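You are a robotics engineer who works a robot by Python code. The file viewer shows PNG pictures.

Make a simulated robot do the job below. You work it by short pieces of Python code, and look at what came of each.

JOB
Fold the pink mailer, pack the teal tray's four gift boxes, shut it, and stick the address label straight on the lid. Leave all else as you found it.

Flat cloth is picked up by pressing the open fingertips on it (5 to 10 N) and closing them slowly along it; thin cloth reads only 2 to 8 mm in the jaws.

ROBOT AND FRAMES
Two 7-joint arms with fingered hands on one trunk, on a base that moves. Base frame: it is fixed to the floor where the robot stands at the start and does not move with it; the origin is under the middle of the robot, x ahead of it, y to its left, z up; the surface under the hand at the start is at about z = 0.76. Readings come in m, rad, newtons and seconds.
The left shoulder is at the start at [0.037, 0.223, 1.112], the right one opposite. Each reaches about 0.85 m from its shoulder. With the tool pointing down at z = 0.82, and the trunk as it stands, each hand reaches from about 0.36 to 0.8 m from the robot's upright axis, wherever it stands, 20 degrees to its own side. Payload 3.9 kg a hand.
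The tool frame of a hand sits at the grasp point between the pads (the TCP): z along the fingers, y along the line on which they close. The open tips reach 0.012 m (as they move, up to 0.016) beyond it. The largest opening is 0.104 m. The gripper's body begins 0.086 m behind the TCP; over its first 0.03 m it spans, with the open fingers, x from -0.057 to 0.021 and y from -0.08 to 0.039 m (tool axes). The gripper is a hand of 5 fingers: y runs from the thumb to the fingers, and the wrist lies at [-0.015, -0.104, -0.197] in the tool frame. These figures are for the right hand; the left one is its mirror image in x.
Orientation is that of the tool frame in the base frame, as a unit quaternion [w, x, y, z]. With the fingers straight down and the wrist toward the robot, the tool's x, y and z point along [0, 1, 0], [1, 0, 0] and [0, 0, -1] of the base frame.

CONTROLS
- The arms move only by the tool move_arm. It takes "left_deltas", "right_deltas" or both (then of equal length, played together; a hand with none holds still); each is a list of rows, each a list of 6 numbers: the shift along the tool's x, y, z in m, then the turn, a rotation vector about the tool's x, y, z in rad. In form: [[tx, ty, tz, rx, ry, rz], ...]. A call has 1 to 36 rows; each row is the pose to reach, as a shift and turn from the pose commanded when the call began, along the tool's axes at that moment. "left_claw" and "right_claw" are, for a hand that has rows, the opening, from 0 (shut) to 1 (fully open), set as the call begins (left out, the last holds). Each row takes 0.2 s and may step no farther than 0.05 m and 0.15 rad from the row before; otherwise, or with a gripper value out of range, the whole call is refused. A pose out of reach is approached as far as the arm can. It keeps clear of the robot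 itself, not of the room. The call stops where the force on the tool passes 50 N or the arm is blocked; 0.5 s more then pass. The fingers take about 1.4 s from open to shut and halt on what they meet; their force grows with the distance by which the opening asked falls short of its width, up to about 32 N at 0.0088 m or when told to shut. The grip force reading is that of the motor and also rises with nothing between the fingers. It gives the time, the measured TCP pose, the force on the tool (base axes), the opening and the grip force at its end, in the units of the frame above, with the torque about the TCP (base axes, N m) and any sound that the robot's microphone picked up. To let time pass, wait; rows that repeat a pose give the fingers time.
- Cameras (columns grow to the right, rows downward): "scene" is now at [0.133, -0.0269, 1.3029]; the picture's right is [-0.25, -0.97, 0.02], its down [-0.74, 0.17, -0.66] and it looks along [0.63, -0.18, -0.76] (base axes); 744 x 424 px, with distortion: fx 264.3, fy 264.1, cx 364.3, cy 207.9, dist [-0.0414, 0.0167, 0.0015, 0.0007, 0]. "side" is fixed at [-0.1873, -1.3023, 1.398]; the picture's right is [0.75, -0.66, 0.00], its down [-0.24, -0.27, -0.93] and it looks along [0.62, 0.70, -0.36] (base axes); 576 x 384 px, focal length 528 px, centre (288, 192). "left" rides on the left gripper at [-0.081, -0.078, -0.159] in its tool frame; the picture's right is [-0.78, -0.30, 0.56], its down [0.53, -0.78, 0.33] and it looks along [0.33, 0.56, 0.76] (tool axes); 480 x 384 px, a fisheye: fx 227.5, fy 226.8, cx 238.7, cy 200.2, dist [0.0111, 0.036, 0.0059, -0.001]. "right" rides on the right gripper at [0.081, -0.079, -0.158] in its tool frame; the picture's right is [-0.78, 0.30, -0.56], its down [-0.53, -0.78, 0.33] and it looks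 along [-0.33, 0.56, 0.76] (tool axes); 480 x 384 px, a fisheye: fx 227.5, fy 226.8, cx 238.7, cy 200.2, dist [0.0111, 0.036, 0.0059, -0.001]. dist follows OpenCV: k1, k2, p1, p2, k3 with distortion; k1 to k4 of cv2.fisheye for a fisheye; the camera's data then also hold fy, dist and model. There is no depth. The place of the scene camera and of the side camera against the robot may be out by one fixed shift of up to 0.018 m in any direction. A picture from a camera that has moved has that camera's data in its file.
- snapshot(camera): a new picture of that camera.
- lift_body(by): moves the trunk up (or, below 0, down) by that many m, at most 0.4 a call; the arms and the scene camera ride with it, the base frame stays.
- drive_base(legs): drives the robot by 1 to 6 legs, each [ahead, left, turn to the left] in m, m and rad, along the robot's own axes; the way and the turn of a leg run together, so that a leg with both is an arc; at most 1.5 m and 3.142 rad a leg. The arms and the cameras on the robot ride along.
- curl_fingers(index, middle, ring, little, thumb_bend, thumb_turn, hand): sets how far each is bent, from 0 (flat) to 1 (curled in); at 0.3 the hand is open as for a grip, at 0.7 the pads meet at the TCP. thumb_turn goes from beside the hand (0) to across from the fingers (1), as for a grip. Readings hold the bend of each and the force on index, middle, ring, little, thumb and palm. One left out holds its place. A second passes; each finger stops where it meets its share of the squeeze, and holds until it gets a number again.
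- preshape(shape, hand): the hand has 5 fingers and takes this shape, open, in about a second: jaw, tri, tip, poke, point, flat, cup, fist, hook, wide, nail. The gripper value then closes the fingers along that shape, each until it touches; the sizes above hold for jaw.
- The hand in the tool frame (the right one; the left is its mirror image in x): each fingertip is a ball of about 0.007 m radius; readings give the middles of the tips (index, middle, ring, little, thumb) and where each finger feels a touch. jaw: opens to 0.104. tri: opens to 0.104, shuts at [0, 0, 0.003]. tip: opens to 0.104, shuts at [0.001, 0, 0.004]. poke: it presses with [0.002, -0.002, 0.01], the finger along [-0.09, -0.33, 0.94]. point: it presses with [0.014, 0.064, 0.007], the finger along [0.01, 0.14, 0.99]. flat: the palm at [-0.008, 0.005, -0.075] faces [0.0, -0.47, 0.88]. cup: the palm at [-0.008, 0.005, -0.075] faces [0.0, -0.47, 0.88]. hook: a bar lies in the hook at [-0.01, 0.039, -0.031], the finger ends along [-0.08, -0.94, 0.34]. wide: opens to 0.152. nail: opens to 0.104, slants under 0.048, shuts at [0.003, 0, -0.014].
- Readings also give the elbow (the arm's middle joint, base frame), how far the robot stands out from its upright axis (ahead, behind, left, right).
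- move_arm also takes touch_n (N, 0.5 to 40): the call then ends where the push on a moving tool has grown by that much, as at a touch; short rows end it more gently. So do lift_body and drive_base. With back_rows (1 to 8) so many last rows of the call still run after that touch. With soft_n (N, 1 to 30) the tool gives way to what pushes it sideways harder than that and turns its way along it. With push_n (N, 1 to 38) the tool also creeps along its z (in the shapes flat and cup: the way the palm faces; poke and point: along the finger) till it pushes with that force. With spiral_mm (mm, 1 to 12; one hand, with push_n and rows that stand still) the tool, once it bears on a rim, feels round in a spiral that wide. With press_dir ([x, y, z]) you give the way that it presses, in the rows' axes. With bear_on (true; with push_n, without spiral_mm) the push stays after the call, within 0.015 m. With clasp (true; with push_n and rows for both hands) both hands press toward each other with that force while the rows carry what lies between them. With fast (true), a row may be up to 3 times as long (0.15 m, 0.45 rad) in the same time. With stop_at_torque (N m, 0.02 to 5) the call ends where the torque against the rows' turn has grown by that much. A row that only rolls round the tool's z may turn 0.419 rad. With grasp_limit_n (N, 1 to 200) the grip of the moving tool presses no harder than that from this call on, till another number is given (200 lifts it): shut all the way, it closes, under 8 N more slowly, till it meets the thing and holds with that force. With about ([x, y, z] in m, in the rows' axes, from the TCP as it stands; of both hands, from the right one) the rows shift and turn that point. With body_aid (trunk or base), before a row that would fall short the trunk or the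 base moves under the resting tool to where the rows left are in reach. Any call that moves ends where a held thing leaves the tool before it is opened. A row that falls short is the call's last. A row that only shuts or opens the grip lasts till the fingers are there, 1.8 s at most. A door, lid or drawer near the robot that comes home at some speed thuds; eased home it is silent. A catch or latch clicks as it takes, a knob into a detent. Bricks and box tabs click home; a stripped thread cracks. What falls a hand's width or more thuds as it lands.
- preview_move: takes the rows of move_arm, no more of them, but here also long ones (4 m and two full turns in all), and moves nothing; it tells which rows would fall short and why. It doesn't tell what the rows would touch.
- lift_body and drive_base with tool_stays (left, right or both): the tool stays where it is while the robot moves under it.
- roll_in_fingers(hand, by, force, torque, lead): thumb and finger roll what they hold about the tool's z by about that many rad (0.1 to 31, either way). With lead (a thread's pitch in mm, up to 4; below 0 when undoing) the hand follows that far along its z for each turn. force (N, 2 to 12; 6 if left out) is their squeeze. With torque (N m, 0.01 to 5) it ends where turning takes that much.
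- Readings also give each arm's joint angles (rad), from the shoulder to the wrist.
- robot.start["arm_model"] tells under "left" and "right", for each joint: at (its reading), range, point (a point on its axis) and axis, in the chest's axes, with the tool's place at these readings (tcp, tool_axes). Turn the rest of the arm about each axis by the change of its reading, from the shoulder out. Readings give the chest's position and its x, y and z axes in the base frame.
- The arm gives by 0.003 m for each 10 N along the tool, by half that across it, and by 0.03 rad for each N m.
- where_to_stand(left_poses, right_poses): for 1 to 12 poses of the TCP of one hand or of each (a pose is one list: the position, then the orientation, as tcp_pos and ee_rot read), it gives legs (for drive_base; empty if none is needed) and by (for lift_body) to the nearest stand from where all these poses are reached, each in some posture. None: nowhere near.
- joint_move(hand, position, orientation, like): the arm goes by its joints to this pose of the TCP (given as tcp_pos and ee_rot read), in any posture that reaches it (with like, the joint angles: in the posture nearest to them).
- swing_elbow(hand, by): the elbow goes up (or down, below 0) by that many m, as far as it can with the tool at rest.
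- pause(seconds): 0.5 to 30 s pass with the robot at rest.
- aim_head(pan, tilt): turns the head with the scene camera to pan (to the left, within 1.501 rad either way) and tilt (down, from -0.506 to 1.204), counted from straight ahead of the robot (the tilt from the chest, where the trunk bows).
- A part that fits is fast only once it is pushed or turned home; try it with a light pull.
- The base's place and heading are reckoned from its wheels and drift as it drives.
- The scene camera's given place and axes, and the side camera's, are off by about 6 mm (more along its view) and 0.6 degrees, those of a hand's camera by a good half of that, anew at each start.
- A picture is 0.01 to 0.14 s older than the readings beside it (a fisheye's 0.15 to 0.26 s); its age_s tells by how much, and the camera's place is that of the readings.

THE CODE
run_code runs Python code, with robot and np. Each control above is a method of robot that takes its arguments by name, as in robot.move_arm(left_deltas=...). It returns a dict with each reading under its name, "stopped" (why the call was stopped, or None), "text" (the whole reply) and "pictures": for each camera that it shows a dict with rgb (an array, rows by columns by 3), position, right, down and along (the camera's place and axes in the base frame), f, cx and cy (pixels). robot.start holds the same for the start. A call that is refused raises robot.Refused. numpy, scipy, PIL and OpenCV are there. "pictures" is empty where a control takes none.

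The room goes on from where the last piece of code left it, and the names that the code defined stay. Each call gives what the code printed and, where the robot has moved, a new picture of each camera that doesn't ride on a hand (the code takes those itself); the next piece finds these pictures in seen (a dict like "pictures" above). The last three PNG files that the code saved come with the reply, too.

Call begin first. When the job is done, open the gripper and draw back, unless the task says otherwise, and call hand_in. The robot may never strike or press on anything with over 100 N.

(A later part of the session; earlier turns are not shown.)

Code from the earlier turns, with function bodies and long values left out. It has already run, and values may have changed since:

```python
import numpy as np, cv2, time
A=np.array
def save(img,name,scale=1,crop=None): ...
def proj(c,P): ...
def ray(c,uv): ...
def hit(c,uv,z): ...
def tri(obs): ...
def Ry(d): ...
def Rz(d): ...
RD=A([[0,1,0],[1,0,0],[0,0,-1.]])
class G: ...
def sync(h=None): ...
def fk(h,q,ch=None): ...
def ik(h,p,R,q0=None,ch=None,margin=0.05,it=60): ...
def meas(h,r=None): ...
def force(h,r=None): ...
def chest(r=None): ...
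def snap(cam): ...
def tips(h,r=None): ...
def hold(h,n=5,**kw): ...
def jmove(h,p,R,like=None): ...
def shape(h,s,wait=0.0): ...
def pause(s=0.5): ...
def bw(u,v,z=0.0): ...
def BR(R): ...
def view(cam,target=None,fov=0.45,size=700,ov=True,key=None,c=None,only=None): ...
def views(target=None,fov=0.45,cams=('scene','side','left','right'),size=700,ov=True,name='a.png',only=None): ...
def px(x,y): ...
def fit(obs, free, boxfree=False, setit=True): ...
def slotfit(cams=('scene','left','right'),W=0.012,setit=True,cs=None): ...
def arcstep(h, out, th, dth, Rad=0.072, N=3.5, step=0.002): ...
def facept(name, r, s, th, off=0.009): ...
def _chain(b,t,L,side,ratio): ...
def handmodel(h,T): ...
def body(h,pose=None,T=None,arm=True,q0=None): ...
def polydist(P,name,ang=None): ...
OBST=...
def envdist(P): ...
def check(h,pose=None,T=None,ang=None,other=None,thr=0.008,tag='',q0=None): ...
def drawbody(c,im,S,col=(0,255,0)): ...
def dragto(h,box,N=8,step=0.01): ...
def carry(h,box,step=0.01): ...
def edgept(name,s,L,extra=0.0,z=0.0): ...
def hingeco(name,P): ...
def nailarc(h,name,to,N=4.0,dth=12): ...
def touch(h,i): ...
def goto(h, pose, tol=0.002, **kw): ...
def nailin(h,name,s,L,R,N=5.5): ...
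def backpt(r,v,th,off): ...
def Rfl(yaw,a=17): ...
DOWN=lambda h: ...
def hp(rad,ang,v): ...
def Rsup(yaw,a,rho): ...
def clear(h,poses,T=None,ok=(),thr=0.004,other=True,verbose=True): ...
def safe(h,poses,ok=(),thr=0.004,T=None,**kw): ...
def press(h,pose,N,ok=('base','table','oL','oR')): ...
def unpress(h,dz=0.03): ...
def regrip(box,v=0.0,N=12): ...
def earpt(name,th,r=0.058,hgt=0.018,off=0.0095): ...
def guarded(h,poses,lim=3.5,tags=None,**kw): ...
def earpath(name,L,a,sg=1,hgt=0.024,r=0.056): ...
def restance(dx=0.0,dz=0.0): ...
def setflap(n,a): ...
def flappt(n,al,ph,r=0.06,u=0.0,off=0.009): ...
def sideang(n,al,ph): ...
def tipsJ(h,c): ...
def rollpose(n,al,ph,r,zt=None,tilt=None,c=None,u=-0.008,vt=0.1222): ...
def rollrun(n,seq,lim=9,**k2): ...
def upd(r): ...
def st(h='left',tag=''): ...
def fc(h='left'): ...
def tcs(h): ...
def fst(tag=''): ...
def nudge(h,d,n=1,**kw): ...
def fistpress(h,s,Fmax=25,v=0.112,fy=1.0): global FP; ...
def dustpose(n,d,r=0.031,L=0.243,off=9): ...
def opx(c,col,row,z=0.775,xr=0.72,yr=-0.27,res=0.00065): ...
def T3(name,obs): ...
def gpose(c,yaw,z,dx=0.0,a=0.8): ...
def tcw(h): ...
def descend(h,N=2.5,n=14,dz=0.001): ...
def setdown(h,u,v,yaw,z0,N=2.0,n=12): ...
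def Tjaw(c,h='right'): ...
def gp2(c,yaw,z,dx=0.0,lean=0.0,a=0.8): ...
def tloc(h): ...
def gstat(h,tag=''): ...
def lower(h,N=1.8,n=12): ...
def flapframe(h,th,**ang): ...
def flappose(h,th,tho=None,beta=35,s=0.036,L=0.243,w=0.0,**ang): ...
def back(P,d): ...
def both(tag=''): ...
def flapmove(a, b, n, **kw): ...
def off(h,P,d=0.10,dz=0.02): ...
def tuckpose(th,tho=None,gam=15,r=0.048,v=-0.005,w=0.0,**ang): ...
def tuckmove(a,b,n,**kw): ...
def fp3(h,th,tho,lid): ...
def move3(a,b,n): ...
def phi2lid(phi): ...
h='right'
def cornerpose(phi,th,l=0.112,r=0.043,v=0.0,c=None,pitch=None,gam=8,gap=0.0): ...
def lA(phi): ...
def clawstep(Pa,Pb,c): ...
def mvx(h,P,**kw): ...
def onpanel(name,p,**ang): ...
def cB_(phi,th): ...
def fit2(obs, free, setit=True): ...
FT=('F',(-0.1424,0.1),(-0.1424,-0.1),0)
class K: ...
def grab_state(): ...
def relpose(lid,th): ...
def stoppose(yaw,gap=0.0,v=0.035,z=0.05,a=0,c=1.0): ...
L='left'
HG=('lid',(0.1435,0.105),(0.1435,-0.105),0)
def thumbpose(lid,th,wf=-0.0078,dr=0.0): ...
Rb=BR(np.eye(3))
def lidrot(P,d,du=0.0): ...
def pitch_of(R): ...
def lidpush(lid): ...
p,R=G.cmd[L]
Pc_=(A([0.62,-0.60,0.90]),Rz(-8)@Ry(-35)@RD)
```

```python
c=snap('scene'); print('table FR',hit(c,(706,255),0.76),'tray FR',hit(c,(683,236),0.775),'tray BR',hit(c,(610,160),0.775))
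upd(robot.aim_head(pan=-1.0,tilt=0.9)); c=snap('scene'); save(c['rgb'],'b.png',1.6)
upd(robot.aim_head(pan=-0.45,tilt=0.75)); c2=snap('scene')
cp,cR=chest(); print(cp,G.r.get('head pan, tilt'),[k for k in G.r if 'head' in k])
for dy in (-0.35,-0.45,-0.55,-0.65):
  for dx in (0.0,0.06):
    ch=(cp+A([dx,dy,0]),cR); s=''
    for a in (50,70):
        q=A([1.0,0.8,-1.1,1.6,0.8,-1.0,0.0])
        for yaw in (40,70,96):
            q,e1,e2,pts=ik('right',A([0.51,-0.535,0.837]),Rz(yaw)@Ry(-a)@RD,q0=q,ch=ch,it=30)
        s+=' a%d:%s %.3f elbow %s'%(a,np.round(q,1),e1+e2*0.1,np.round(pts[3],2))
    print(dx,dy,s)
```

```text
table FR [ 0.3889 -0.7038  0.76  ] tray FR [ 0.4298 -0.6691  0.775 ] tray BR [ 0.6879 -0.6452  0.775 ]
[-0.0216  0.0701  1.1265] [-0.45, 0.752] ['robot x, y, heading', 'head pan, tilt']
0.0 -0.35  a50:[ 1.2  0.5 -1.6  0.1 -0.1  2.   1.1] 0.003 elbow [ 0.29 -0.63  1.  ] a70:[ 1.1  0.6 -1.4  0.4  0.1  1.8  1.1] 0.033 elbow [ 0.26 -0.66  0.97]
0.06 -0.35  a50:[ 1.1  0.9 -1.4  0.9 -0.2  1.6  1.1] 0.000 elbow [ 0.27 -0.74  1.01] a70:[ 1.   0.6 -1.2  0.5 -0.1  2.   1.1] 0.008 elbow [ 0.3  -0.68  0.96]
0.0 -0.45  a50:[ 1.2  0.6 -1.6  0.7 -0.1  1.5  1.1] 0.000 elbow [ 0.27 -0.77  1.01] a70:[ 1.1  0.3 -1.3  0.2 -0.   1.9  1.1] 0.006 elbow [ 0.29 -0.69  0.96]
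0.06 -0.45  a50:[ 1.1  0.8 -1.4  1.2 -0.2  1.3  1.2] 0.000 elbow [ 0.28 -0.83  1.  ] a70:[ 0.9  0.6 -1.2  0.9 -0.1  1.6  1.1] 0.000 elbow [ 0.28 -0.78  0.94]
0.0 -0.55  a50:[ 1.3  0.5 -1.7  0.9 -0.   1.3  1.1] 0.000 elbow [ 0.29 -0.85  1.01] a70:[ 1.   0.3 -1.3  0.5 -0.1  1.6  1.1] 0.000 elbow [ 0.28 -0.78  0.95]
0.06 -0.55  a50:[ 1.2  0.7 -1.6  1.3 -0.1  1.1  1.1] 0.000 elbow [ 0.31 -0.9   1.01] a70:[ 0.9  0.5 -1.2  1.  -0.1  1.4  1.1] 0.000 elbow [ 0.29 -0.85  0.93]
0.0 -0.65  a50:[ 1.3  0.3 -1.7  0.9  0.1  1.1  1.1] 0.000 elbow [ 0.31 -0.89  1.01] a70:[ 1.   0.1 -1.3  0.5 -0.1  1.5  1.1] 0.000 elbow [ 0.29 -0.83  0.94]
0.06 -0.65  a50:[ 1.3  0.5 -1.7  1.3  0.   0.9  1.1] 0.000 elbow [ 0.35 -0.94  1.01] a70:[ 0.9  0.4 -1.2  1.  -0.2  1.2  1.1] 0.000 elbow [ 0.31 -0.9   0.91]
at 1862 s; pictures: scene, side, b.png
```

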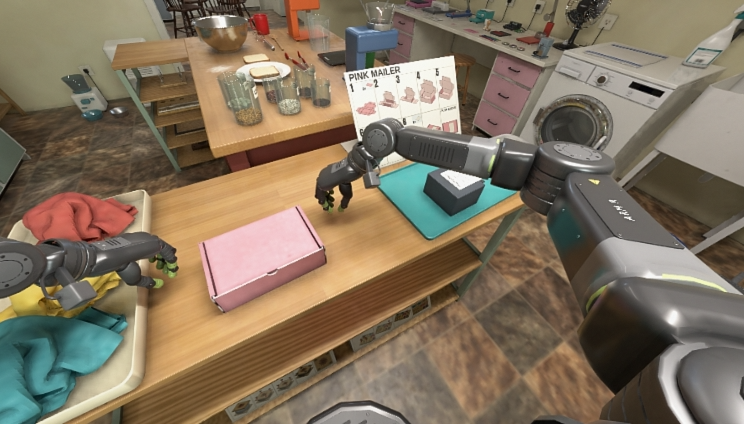

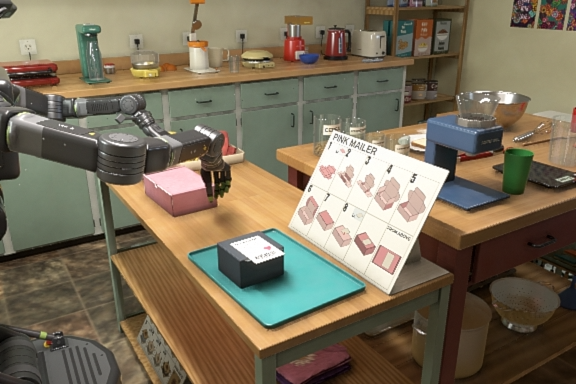

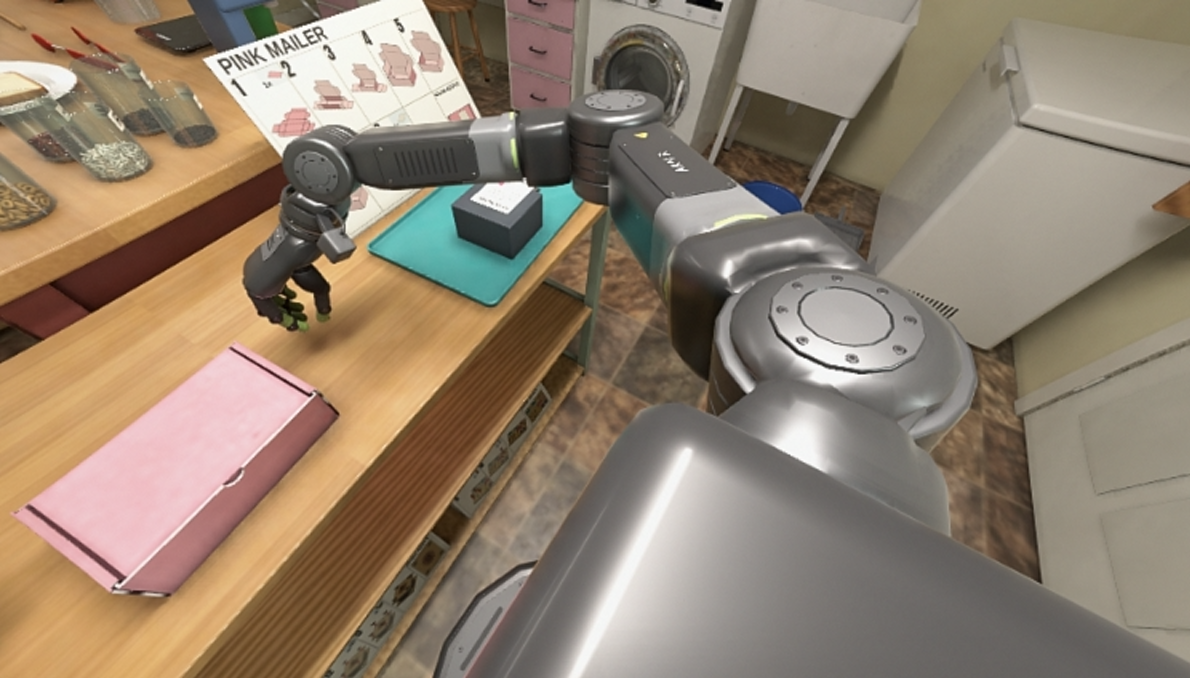

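```python
print([np.round(hit(c,(x/1.6,y/1.6),0.0),2) for x,y in ((880,275),(990,350),(1020,420),(1040,560),(770,215))])
safe(L,[(G.cmd[L][0]+A([0,0,0.10]),G.cmd[L][1]),(A([0.47,0.28,0.97]),Rz(-30)@Ry(-10)@RD)])
safe(h,[(G.cmd[h][0]+A([0,0,0.10]),G.cmd[h][1]),(A([0.50,-0.10,0.97]),Rz(10)@Ry(-25)@RD)])
upd(robot.aim_head(pan=0.0,tilt=0.8))
r=upd(robot.drive_base(legs=[[0.05,-0.58,0.0]])); sync(); print(r['stopped'],chest()[0],meas(h)[0],meas(L)[0],np.round(G.r['right_joint angles'],2))
c=snap('scene'); save(c['rgb'],'b.png',2)
c=snap('right'); save(c['rgb'],'c.png',2.5)
```

```text
[array([-0.43, -1.93,  0.  ]), array([-0.91, -1.76,  0.  ]), array([-1.01, -1.46,  0.  ]), array([-1.06, -0.95,  0.  ]), array([ 0.13, -2.03,  0.  ])]
None [ 0.0258 -0.5092  1.1253] [ 0.5463 -0.6823  0.9696] [ 0.5181 -0.2997  0.9687] [ 1.45  1.02 -1.41  2.24  0.49 -1.14  1.24]
at 1873 s; pictures: scene, side, b.png, c.png
```

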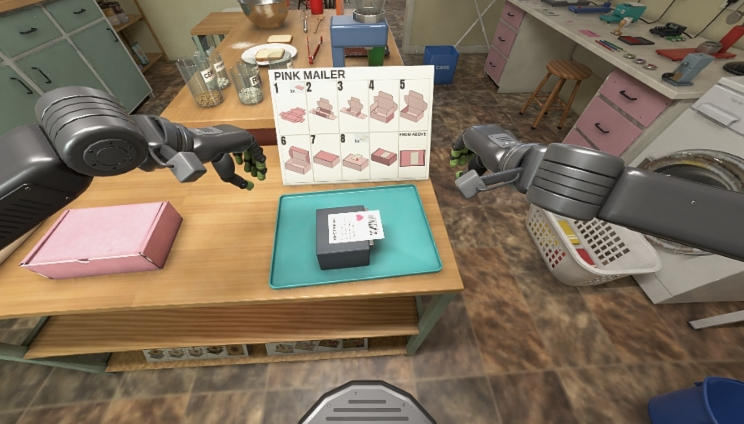

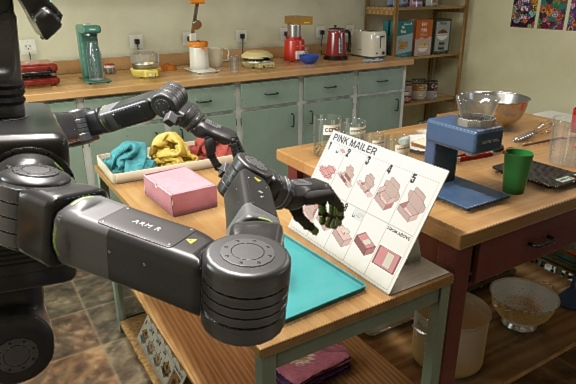

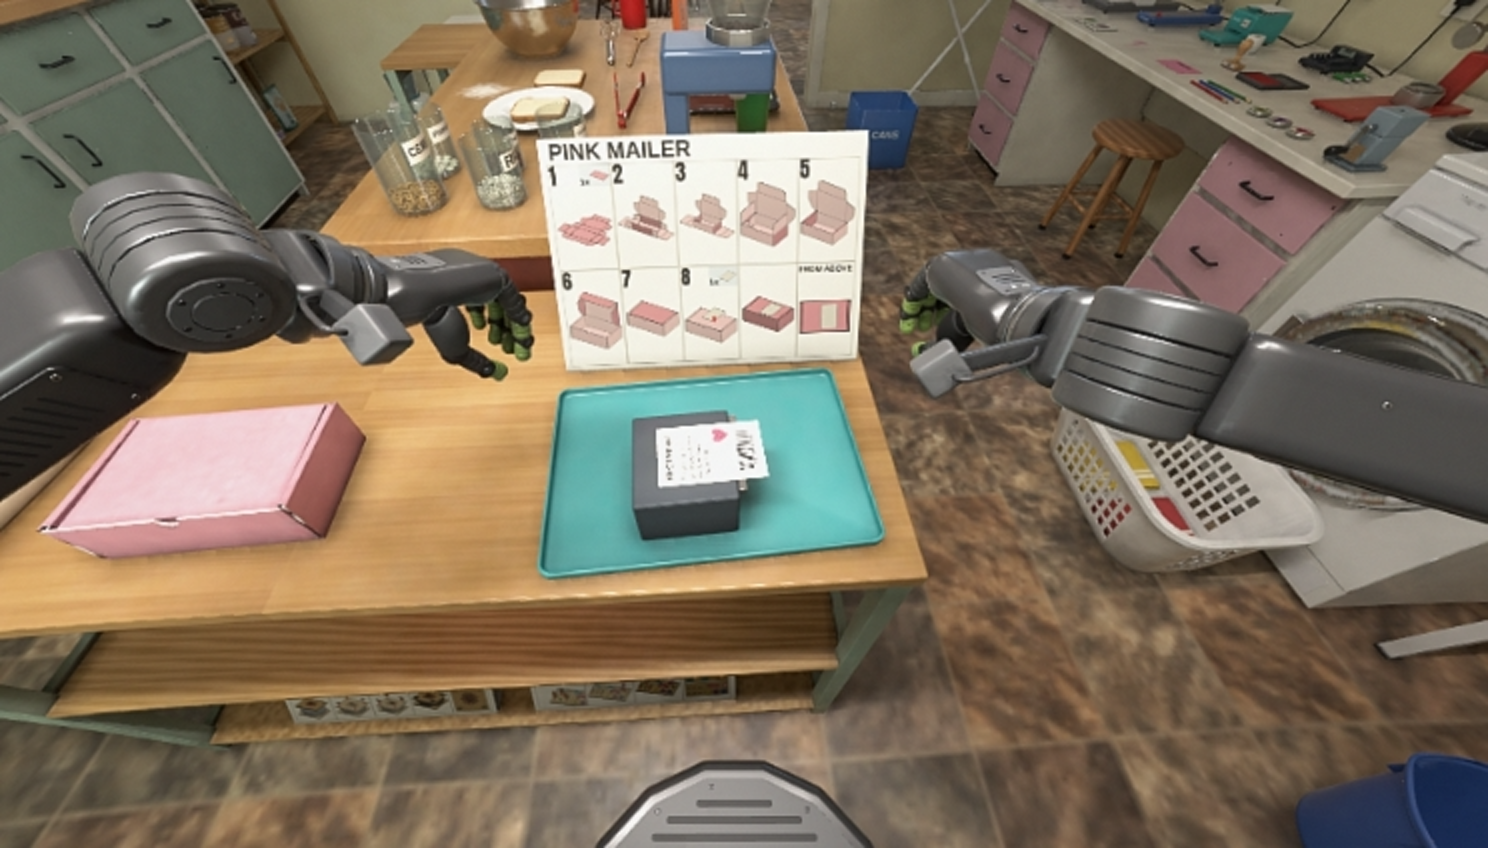

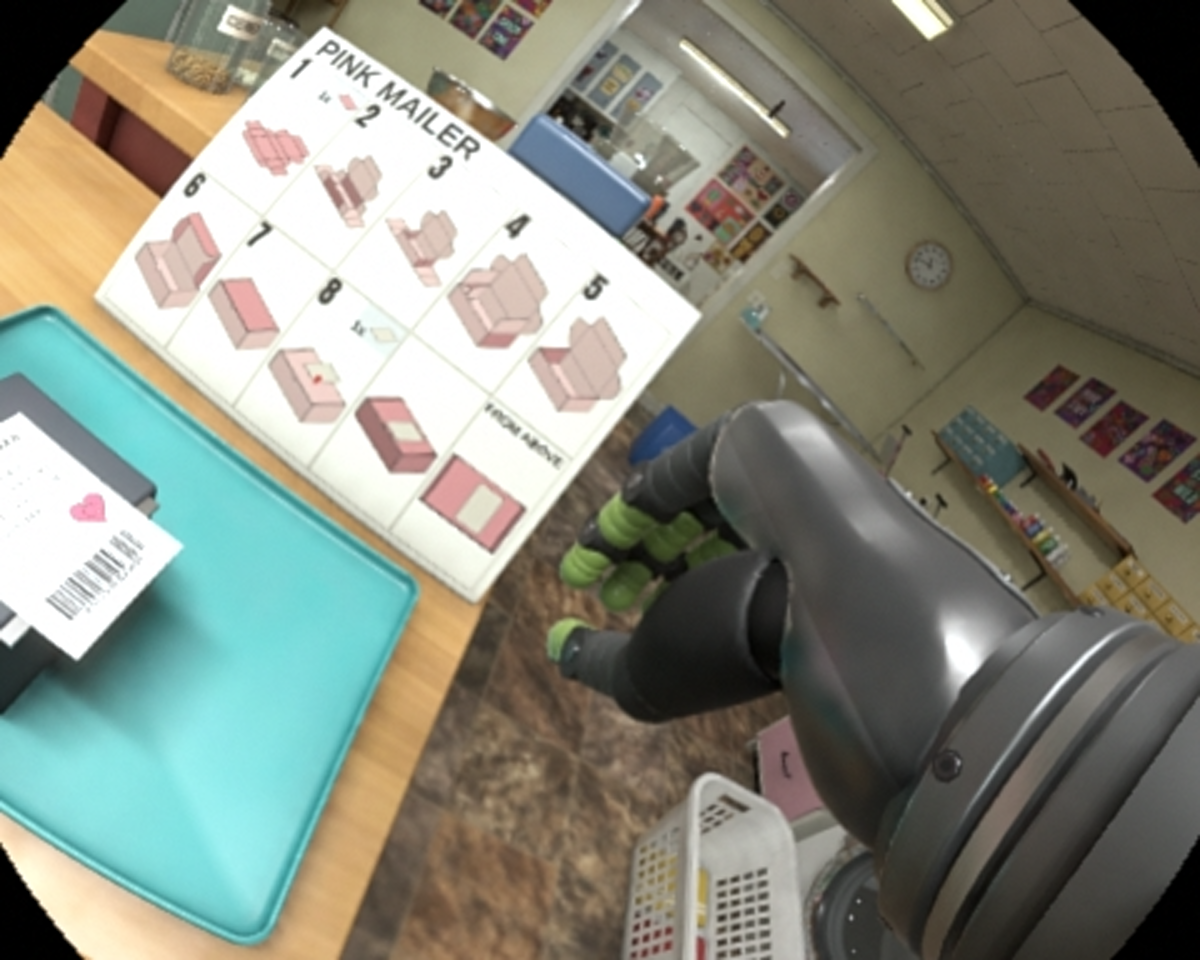

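```python
Rv=Rz(0)@Ry(-42)@RD
safe(h,[(A([0.64,-0.77,0.93]),Rv),(A([0.76,-0.775,0.85]),Rv)],thr=0.02); print(np.round(G.r['right_joint angles'],2))
c1=snap('right')
def cardview(c,u0,u1,v0,v1,res=0.0002):
    o=A([0.718,-0.283,0.76]); eu=A([0.05,-1,0]); eu/=np.linalg.norm(eu); ev=A([0.48,0.02,0.877])
    U,V=np.meshgrid(np.arange(u0,u1,res),np.arange(v1,v0,-res)); P=o+U[...,None]*eu+V[...,None]*ev
    uv=proj(c,P).astype(np.float32); return cv2.remap(c['rgb'],uv[...,0],uv[...,1],cv2.INTER_CUBIC)
save(cardview(c1,0.14,0.43,0.0,0.16),'b.png'); save(c1['rgb'],'c.png',2.2)
```

```text
[ 1.14  0.71 -1.34  1.3  -0.32 -0.57  1.66]
at 1876 s; pictures: scene, side, b.png, c.png
```

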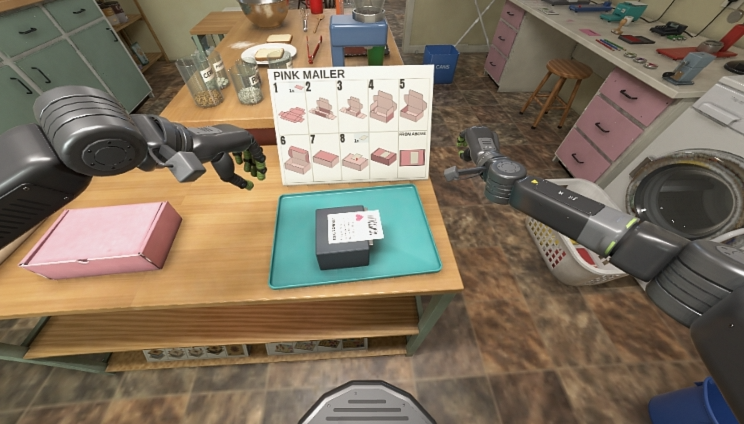

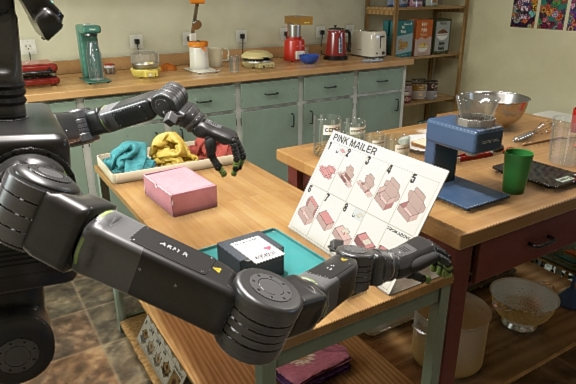

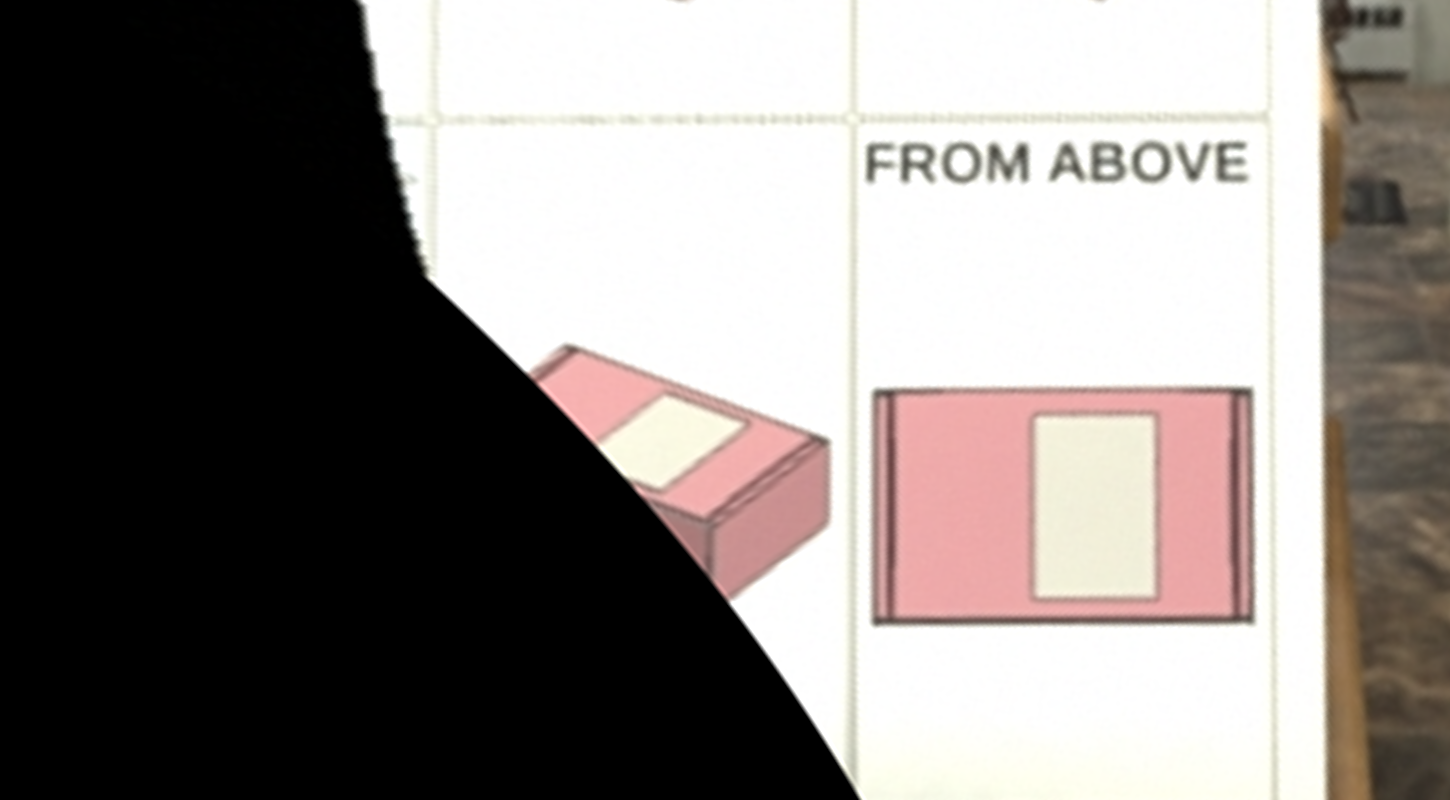

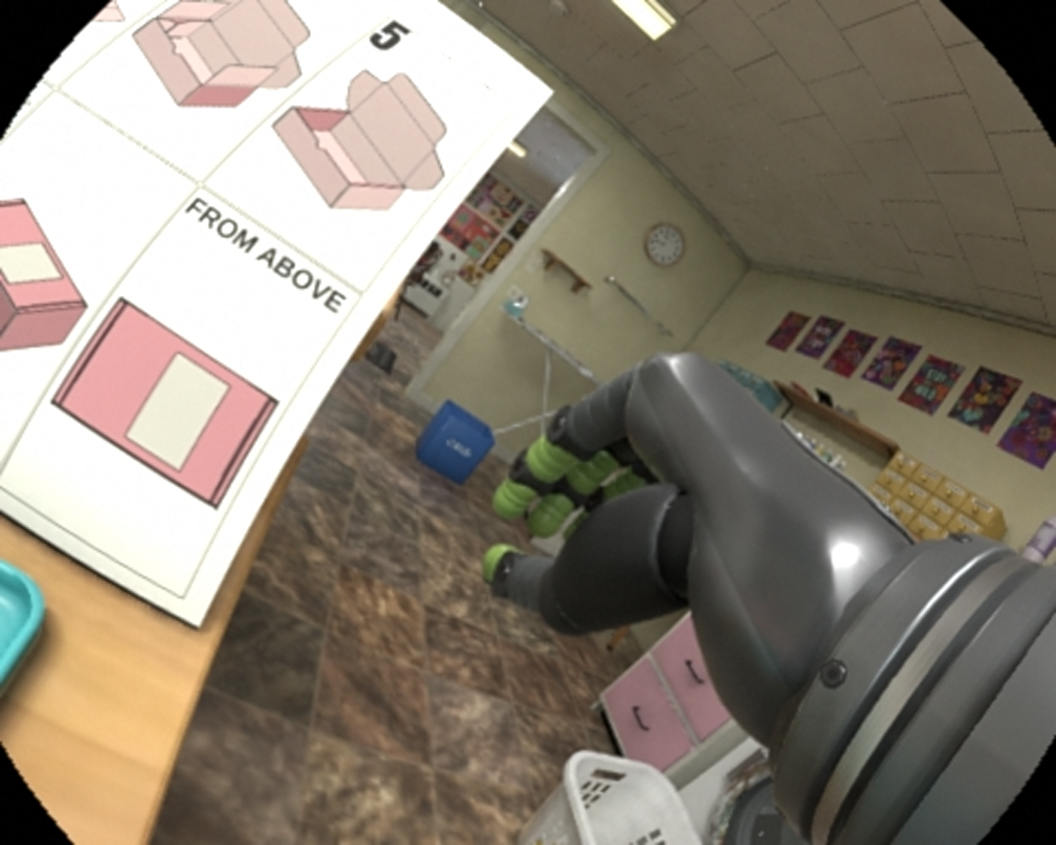

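```python
safe(h,[(A([0.66,-0.80,0.92]),Rv),(A([0.62,-0.82,0.96]),Rz(10)@Ry(-55)@RD)],thr=0.02); q0=A(G.r['right_joint angles']); print(np.round(q0,2))
Rl=Rz(96)@Ry(-68)@RD; pl=A([0.52,-0.68,0.93])
q1,e1,e2,pts=ik(h,pl,Rl,q0=A([1.0,0.6,-1.2,1.0,-0.1,1.3,1.1]),it=13); print(np.round(q1,2),e1,e2)
for t in np.linspace(0,1,6):
    p,R,pts,_=fk(h,q0+(q1-q0)*t); print(np.round(p,3),np.round(pts[5],3))
```

```text
[ 0.95  1.25 -1.18  1.94 -0.7  -0.54  2.01]
[ 1.05  0.78 -1.2   1.06 -0.05  1.51  1.29] 1.1102230246251565e-16 4.643489331247485e-16
[ 0.62  -0.818  0.963] [ 0.404 -0.87   0.989]
[ 0.627 -0.774  0.904] [ 0.442 -0.88   0.972]
[ 0.612 -0.731  0.873] [ 0.476 -0.888  0.955]
[ 0.585 -0.695  0.873] [ 0.507 -0.894  0.939]
[ 0.553 -0.677  0.896] [ 0.534 -0.898  0.923]
[ 0.52 -0.68  0.93] [ 0.558 -0.899  0.907]
at 1878 s; pictures: scene, side
```

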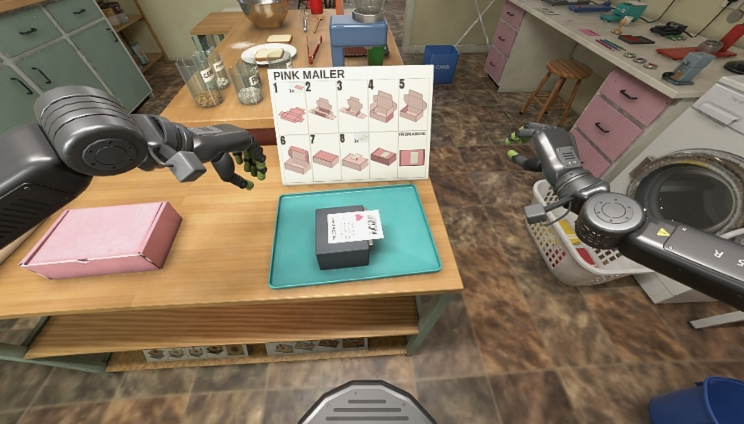

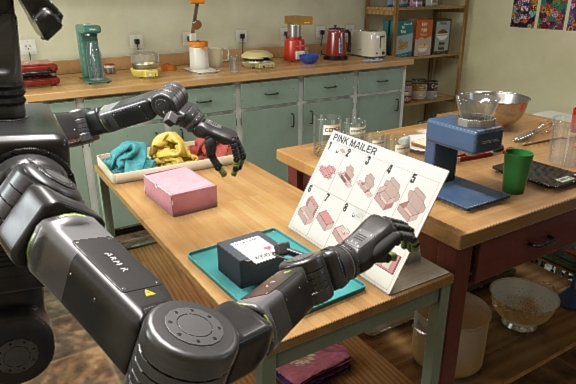

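```python
pl=A([0.51,-0.68,0.95]); q1=ik(h,pl,Rl,q0=q1,it=13)[0]
r=jmove(h,pl,Rl,like=q1); print(r['stopped'],np.round(G.r['right_joint angles'],2),meas(h)[0])
shape(h,'tri'); hold(h,5,right_claw=0.3)
safe(h,[(A([0.517,-0.625,0.85]),Rl)],thr=0.01); print(np.round(G.r['right_joint angles'],2))
safe(L,[(A([0.56,-0.33,0.93]),Rz(-50)@Ry(-15)@RD)],thr=0.02)
views(A([0.505,-0.51,0.83]),0.24,name='a.png',ov=False,size=800)
```

```text
None [ 1.05  0.83 -1.17  1.16 -0.04  1.46  1.32] [ 0.5095 -0.6804  0.9499]
[ 0.95  0.61 -1.2   0.92 -0.11  1.5   1.15]
at 1888 s; pictures: scene, side, a.png
```

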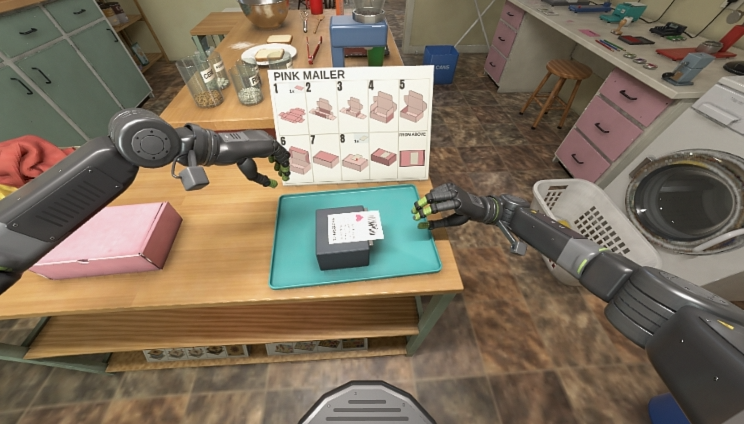

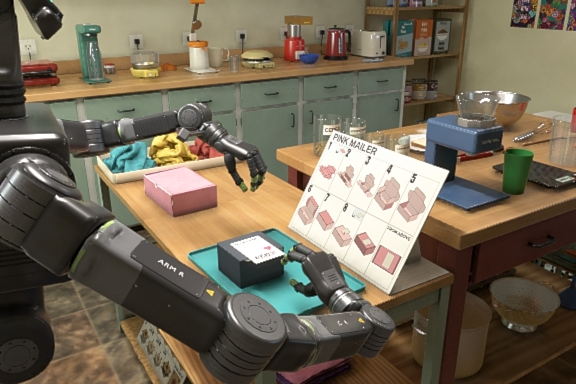

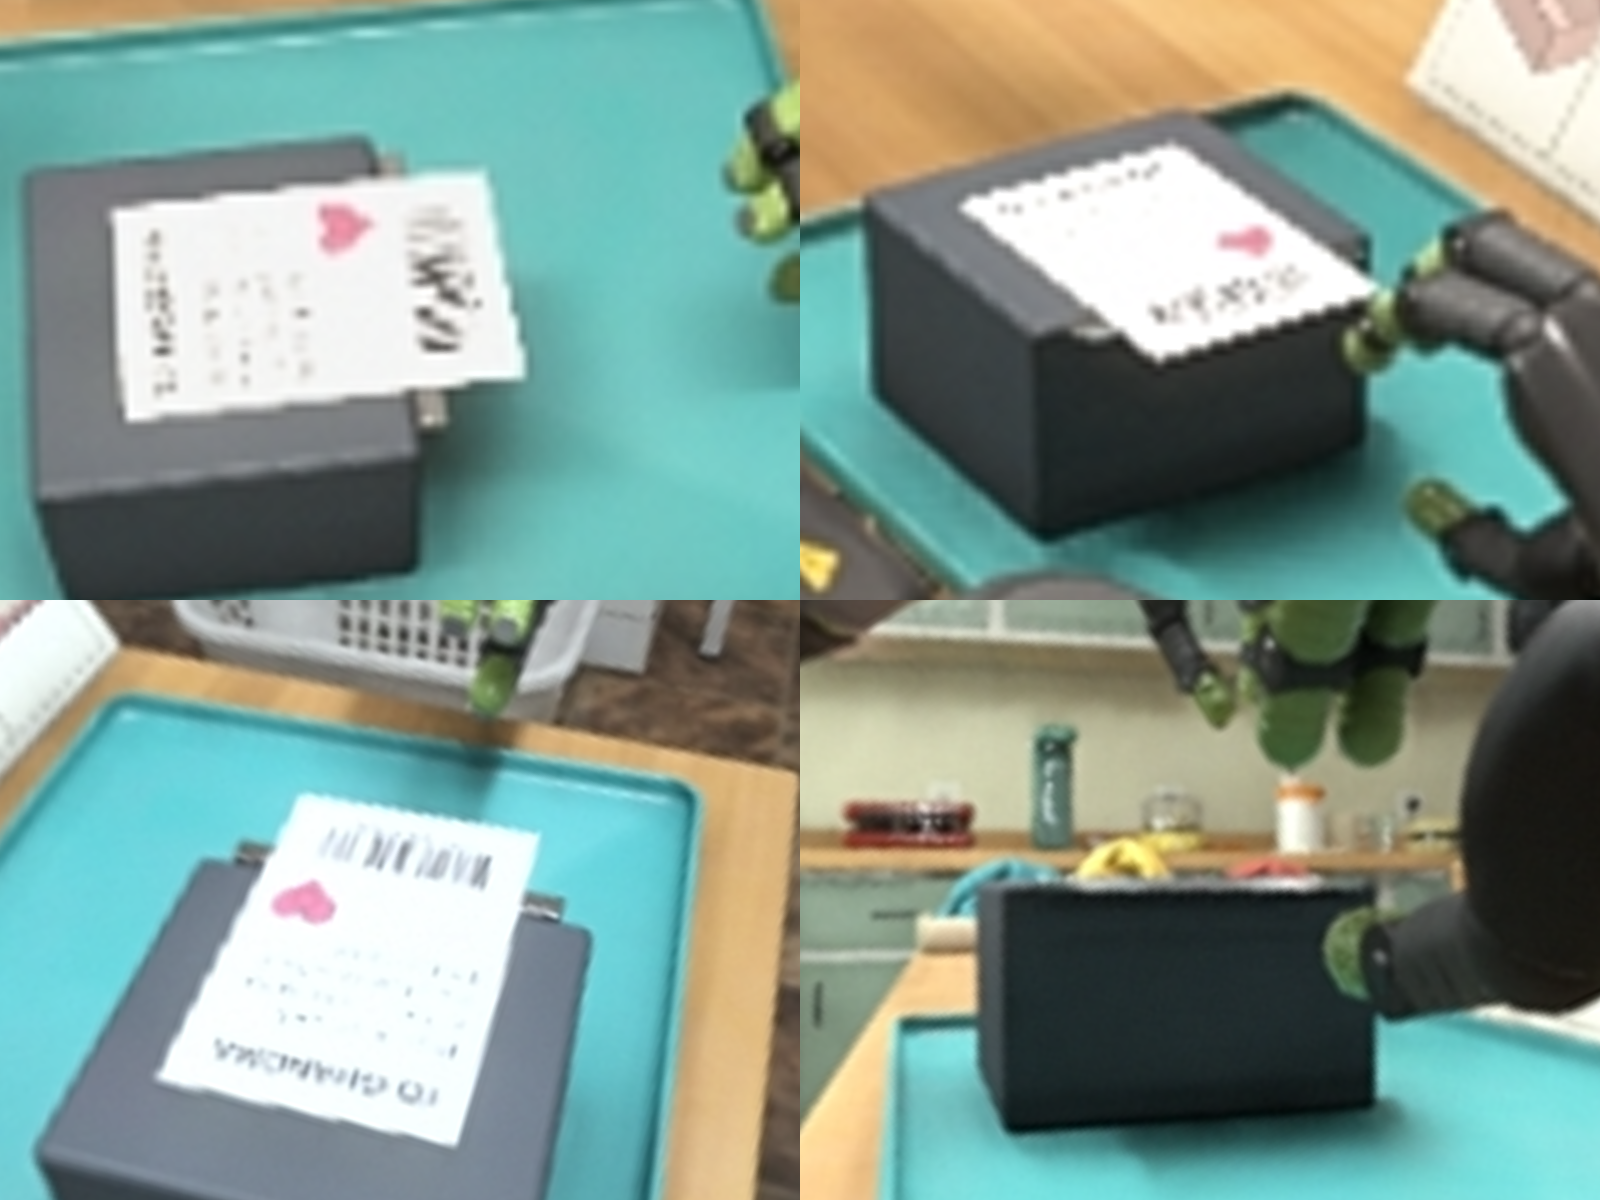

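```python
C=[]
for o in ([(111,209),(158,1081)],[(484,171),(300,794)],[(525,378),(541,833)],[(127,421),(458,1147)],[(445,428),(565,900)],[(402,157),(240,841)]):
    p,e=tri([px(*q) for q in o]); print(p,e); C.append(p)
C=A(C); cr=G.v['right']; print('cam',cr['position'])
for q in ((1100,880),(1290,880),(1000,885),(1370,888)):
    c_,uv=px(*q); d=ray(c_,uv)[0]; t=(-0.535-cr['position'][1])/d[1]; print(q,cr['position']+d*t)
lab_end=(C[1]+C[2])/2; lab_ax=(C[0]+C[3])/2-lab_end; print(lab_end,np.linalg.norm(lab_ax),np.degrees(np.arctan2(lab_ax[1],lab_ax[0])),np.linalg.norm(C[1]-C[2]), (C[4:].mean(0)-lab_end)@lab_ax/np.linalg.norm(lab_ax))
print(A(G.r['right_fingertips']))
```

```text
[ 0.5361 -0.4221  0.8365] [0.0002, 0.0002]
[ 0.5497 -0.5371  0.8364] [0.0005, 0.0005]
[ 0.4718 -0.5454  0.8379] [0.0004, 0.0004]
[ 0.4598 -0.4316  0.8361] [0.0003, 0.0003]
[ 0.4574 -0.5221  0.8352] [0.0007, 0.0007]
[ 0.5584 -0.5118  0.8339] [0.001, 0.001]
cam [ 0.4523 -0.8068  0.8348]
(1100, 880) [ 0.4732 -0.535   0.8359]
(1290, 880) [ 0.5261 -0.535   0.8359]
(1000, 885) [ 0.4467 -0.535   0.8345]
(1370, 888) [ 0.5495 -0.535   0.8337]
[ 0.5108 -0.5412  0.8371] 0.11509380513663428 96.4008471491912 0.07837396691681812 0.024454315676451968
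[[ 0.0083  0.0217  0.0045]
 [-0.0085  0.0231  0.0036]
 [-0.0249 -0.007  -0.0548]
 [-0.0353 -0.0085 -0.0625]
 [ 0.0004 -0.0238  0.0031]]
at 1888 s; pictures: none, as the robot has not moved
```

```python
la=A([np.cos(np.radians(96.4)),np.sin(np.radians(96.4)),0]); LZ=0.8362
def labpose(D,a=74,dz=0.0012): return (A([lab_end[0],lab_end[1],LZ+dz])+la*D,Rz(96.4)@Ry(-a)@RD)
OBST['tray']=(A([0.545,-0.475,0.766]),A([0.135,0.195,0.011]),0.10); OBST.pop('label',None); OBST['disp']=(A([0.501,-0.452,0.799]),A([0.06,0.055,0.036]),0.112)
check(h,labpose(0.0115),thr=0.02)
safe(h,[labpose(-0.03)],ok=('table',),thr=0.003,step=0.012); both()
goto(h,labpose(0.0115),step=0.005,tol=0.0012); both(); print(meas(h)[0]-labpose(0.0115)[0],(tips(h)-lab_end)@la,tips(h)[:,2])
views(A([0.51,-0.535,0.835]),0.16,name='a.png',ov=False,size=700)
```

```text
right ik 0mm 0.00 [ 0.9  0.4 -1.2  0.9 -0.1  1.4  1.1]  table[wrist -15,forearm -9] tray[wrist 10] disp[index3 18,thumb3 19,middle3 19]
 l ff=[0.0, 0.0, 0.0, 0.1, 0.1, 0.0] F=[-0.4  0.   0.4] w=0.0105 | r ff=[0.1, 0.1, 0.1, 0.0, 0.0, 0.0] F=[ 1.   0.3 -0.6] w=0.0323
 l ff=[0.0, 0.0, 0.0, 0.1, 0.0, 0.0] F=[ 0.1 -0.6  0.4] w=0.0105 | r ff=[0.0, 0.1, 0.0, 0.0, 0.0, 0.0] F=[-0.   0.2 -0.8] w=0.0323
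[ 0.0019 -0.0023  0.0011] [ 0.0194  0.0188 -0.0457 -0.0535  0.0055] [0.8582 0.8597 0.8467 0.8473 0.8148]
at 1893 s; pictures: scene, side, a.png
```

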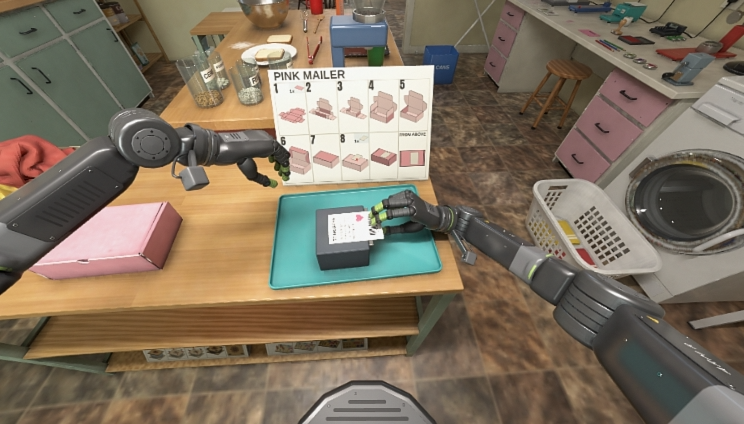

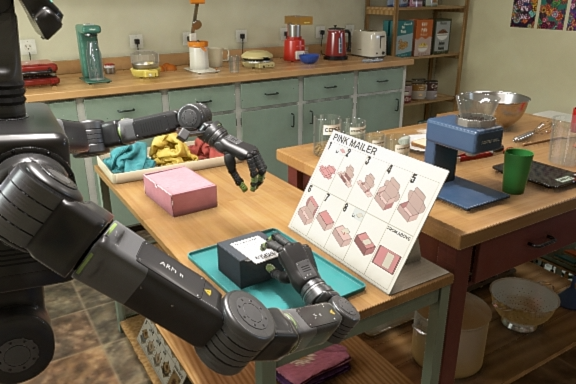

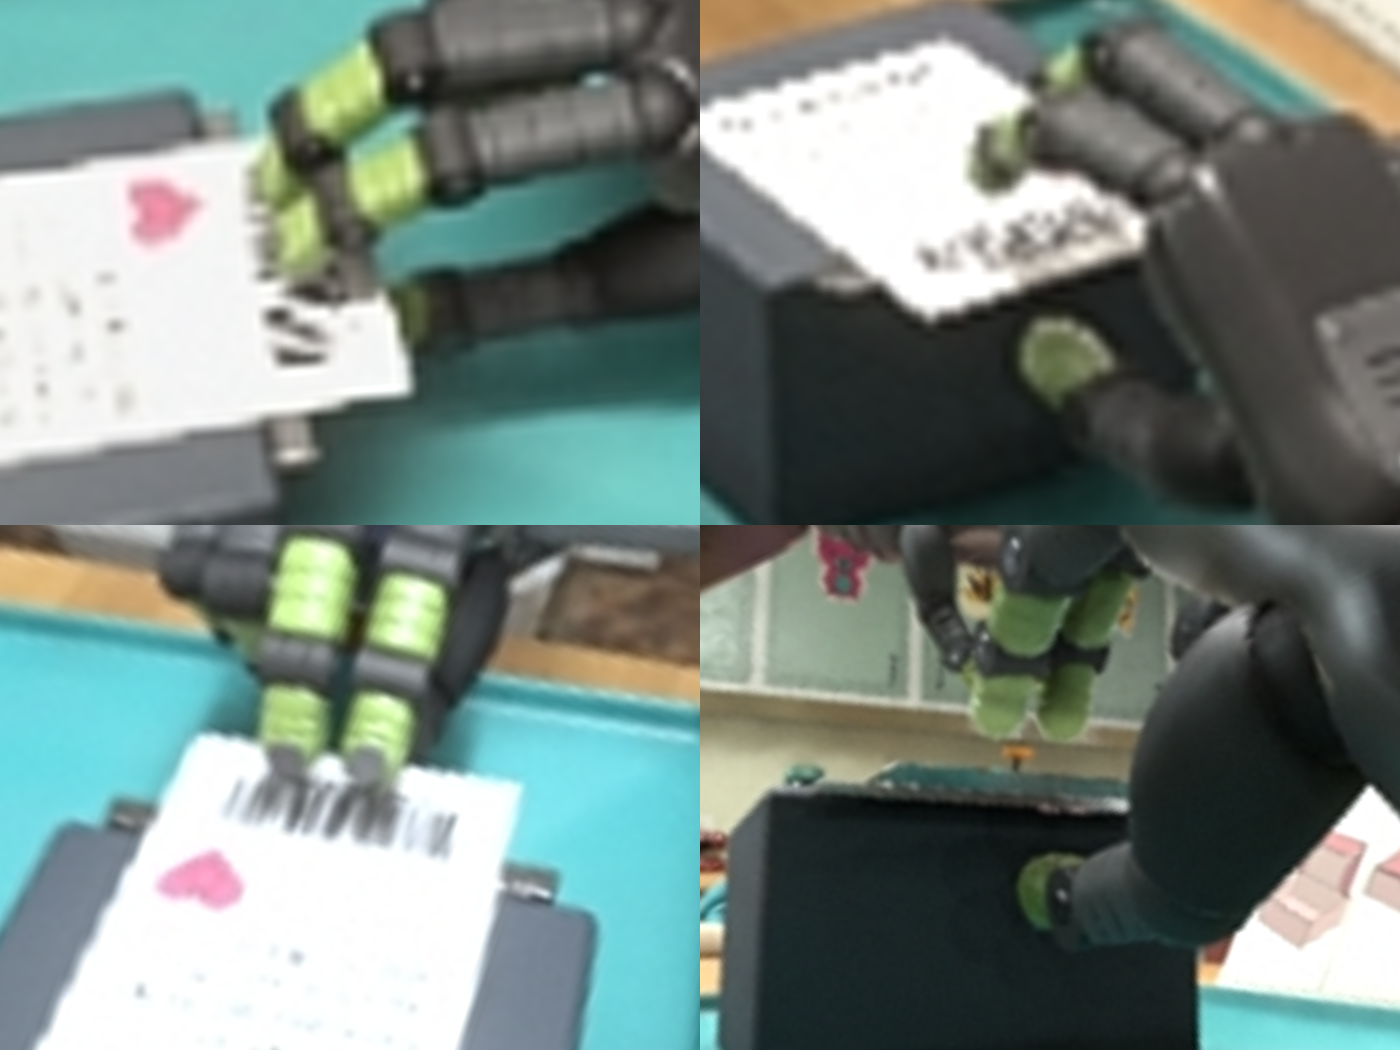

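```python
import subprocess,os
print(os.getcwd()); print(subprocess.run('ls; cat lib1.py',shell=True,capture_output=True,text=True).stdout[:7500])
views(A([lab_end[0],lab_end[1]+0.02,LZ]),fov=0.45)
```

```text
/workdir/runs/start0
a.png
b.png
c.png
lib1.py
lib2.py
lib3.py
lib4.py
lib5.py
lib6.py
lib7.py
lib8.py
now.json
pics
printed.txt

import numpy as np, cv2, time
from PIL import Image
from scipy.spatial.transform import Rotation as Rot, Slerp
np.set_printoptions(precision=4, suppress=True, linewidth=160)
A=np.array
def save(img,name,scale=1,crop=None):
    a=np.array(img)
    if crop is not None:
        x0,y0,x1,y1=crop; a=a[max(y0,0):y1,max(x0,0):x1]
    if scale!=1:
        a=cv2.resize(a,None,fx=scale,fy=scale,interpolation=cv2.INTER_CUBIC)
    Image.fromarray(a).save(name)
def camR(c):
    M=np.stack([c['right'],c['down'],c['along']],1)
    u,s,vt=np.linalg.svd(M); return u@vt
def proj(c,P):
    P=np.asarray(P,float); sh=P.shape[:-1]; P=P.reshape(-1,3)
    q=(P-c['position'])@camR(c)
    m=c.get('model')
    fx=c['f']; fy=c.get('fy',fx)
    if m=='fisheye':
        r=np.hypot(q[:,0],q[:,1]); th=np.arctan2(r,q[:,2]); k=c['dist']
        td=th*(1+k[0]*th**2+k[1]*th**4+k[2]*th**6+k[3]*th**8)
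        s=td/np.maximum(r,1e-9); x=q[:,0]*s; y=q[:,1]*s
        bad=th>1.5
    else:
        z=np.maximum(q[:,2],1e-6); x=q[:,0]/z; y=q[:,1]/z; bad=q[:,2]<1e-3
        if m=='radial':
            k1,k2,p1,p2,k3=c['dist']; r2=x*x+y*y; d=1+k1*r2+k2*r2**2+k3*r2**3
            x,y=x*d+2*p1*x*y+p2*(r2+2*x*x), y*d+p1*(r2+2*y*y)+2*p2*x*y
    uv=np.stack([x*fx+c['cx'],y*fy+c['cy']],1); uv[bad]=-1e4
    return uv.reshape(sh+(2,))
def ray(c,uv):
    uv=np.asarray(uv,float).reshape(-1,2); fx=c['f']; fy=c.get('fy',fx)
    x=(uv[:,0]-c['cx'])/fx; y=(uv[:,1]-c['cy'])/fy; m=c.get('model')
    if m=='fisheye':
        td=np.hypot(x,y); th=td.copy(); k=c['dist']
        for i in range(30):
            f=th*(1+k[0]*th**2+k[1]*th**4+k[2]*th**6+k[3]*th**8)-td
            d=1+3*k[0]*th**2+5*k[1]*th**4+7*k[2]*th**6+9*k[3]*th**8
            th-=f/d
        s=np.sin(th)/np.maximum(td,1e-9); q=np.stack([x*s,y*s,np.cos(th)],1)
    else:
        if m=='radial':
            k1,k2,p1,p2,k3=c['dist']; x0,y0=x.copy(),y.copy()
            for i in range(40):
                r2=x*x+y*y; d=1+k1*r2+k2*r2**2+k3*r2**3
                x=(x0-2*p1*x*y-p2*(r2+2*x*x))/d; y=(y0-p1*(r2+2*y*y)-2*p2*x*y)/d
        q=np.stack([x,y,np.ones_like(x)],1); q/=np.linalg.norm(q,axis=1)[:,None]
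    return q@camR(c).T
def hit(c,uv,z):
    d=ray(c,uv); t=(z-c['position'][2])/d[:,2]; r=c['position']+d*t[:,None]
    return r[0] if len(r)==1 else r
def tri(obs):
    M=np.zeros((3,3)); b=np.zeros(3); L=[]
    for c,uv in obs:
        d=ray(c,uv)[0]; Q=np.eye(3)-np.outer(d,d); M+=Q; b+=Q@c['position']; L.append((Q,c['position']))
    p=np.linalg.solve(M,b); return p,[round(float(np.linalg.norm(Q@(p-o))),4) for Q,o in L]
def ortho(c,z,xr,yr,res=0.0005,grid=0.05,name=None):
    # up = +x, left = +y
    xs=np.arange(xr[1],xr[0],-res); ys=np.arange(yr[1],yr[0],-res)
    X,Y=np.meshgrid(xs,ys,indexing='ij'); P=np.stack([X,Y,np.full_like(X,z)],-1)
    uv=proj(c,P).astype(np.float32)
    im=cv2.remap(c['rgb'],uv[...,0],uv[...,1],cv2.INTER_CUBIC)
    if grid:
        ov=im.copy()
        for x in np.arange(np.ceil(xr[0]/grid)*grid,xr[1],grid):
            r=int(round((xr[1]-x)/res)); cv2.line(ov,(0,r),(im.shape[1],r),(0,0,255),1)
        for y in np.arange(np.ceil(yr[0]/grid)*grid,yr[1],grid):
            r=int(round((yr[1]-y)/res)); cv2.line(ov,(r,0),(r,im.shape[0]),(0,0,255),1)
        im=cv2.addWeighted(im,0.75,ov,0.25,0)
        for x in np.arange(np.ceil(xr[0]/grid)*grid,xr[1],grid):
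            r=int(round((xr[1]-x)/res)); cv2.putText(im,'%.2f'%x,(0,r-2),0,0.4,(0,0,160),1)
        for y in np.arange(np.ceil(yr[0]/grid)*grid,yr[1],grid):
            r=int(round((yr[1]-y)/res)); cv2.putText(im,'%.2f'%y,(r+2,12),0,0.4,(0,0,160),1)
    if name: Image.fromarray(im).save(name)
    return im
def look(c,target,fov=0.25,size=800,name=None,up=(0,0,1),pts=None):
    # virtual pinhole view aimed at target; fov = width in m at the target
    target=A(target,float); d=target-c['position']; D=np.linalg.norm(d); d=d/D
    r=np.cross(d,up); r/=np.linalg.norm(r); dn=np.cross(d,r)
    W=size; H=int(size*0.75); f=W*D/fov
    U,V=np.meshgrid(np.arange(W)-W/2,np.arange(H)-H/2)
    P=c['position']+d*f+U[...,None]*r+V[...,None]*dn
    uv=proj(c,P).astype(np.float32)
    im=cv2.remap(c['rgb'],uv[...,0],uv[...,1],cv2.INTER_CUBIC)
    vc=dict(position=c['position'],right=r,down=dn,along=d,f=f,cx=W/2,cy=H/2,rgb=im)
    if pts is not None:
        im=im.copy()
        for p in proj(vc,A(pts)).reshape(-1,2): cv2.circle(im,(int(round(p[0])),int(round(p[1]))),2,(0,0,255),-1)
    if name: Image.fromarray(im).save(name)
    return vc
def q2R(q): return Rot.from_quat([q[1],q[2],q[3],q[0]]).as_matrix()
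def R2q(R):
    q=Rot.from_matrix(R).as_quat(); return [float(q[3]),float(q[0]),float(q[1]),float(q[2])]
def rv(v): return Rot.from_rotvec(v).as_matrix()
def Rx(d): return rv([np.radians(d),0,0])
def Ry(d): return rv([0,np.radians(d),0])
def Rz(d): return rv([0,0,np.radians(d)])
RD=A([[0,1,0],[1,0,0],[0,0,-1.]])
at 1893 s; pictures: a.png
```

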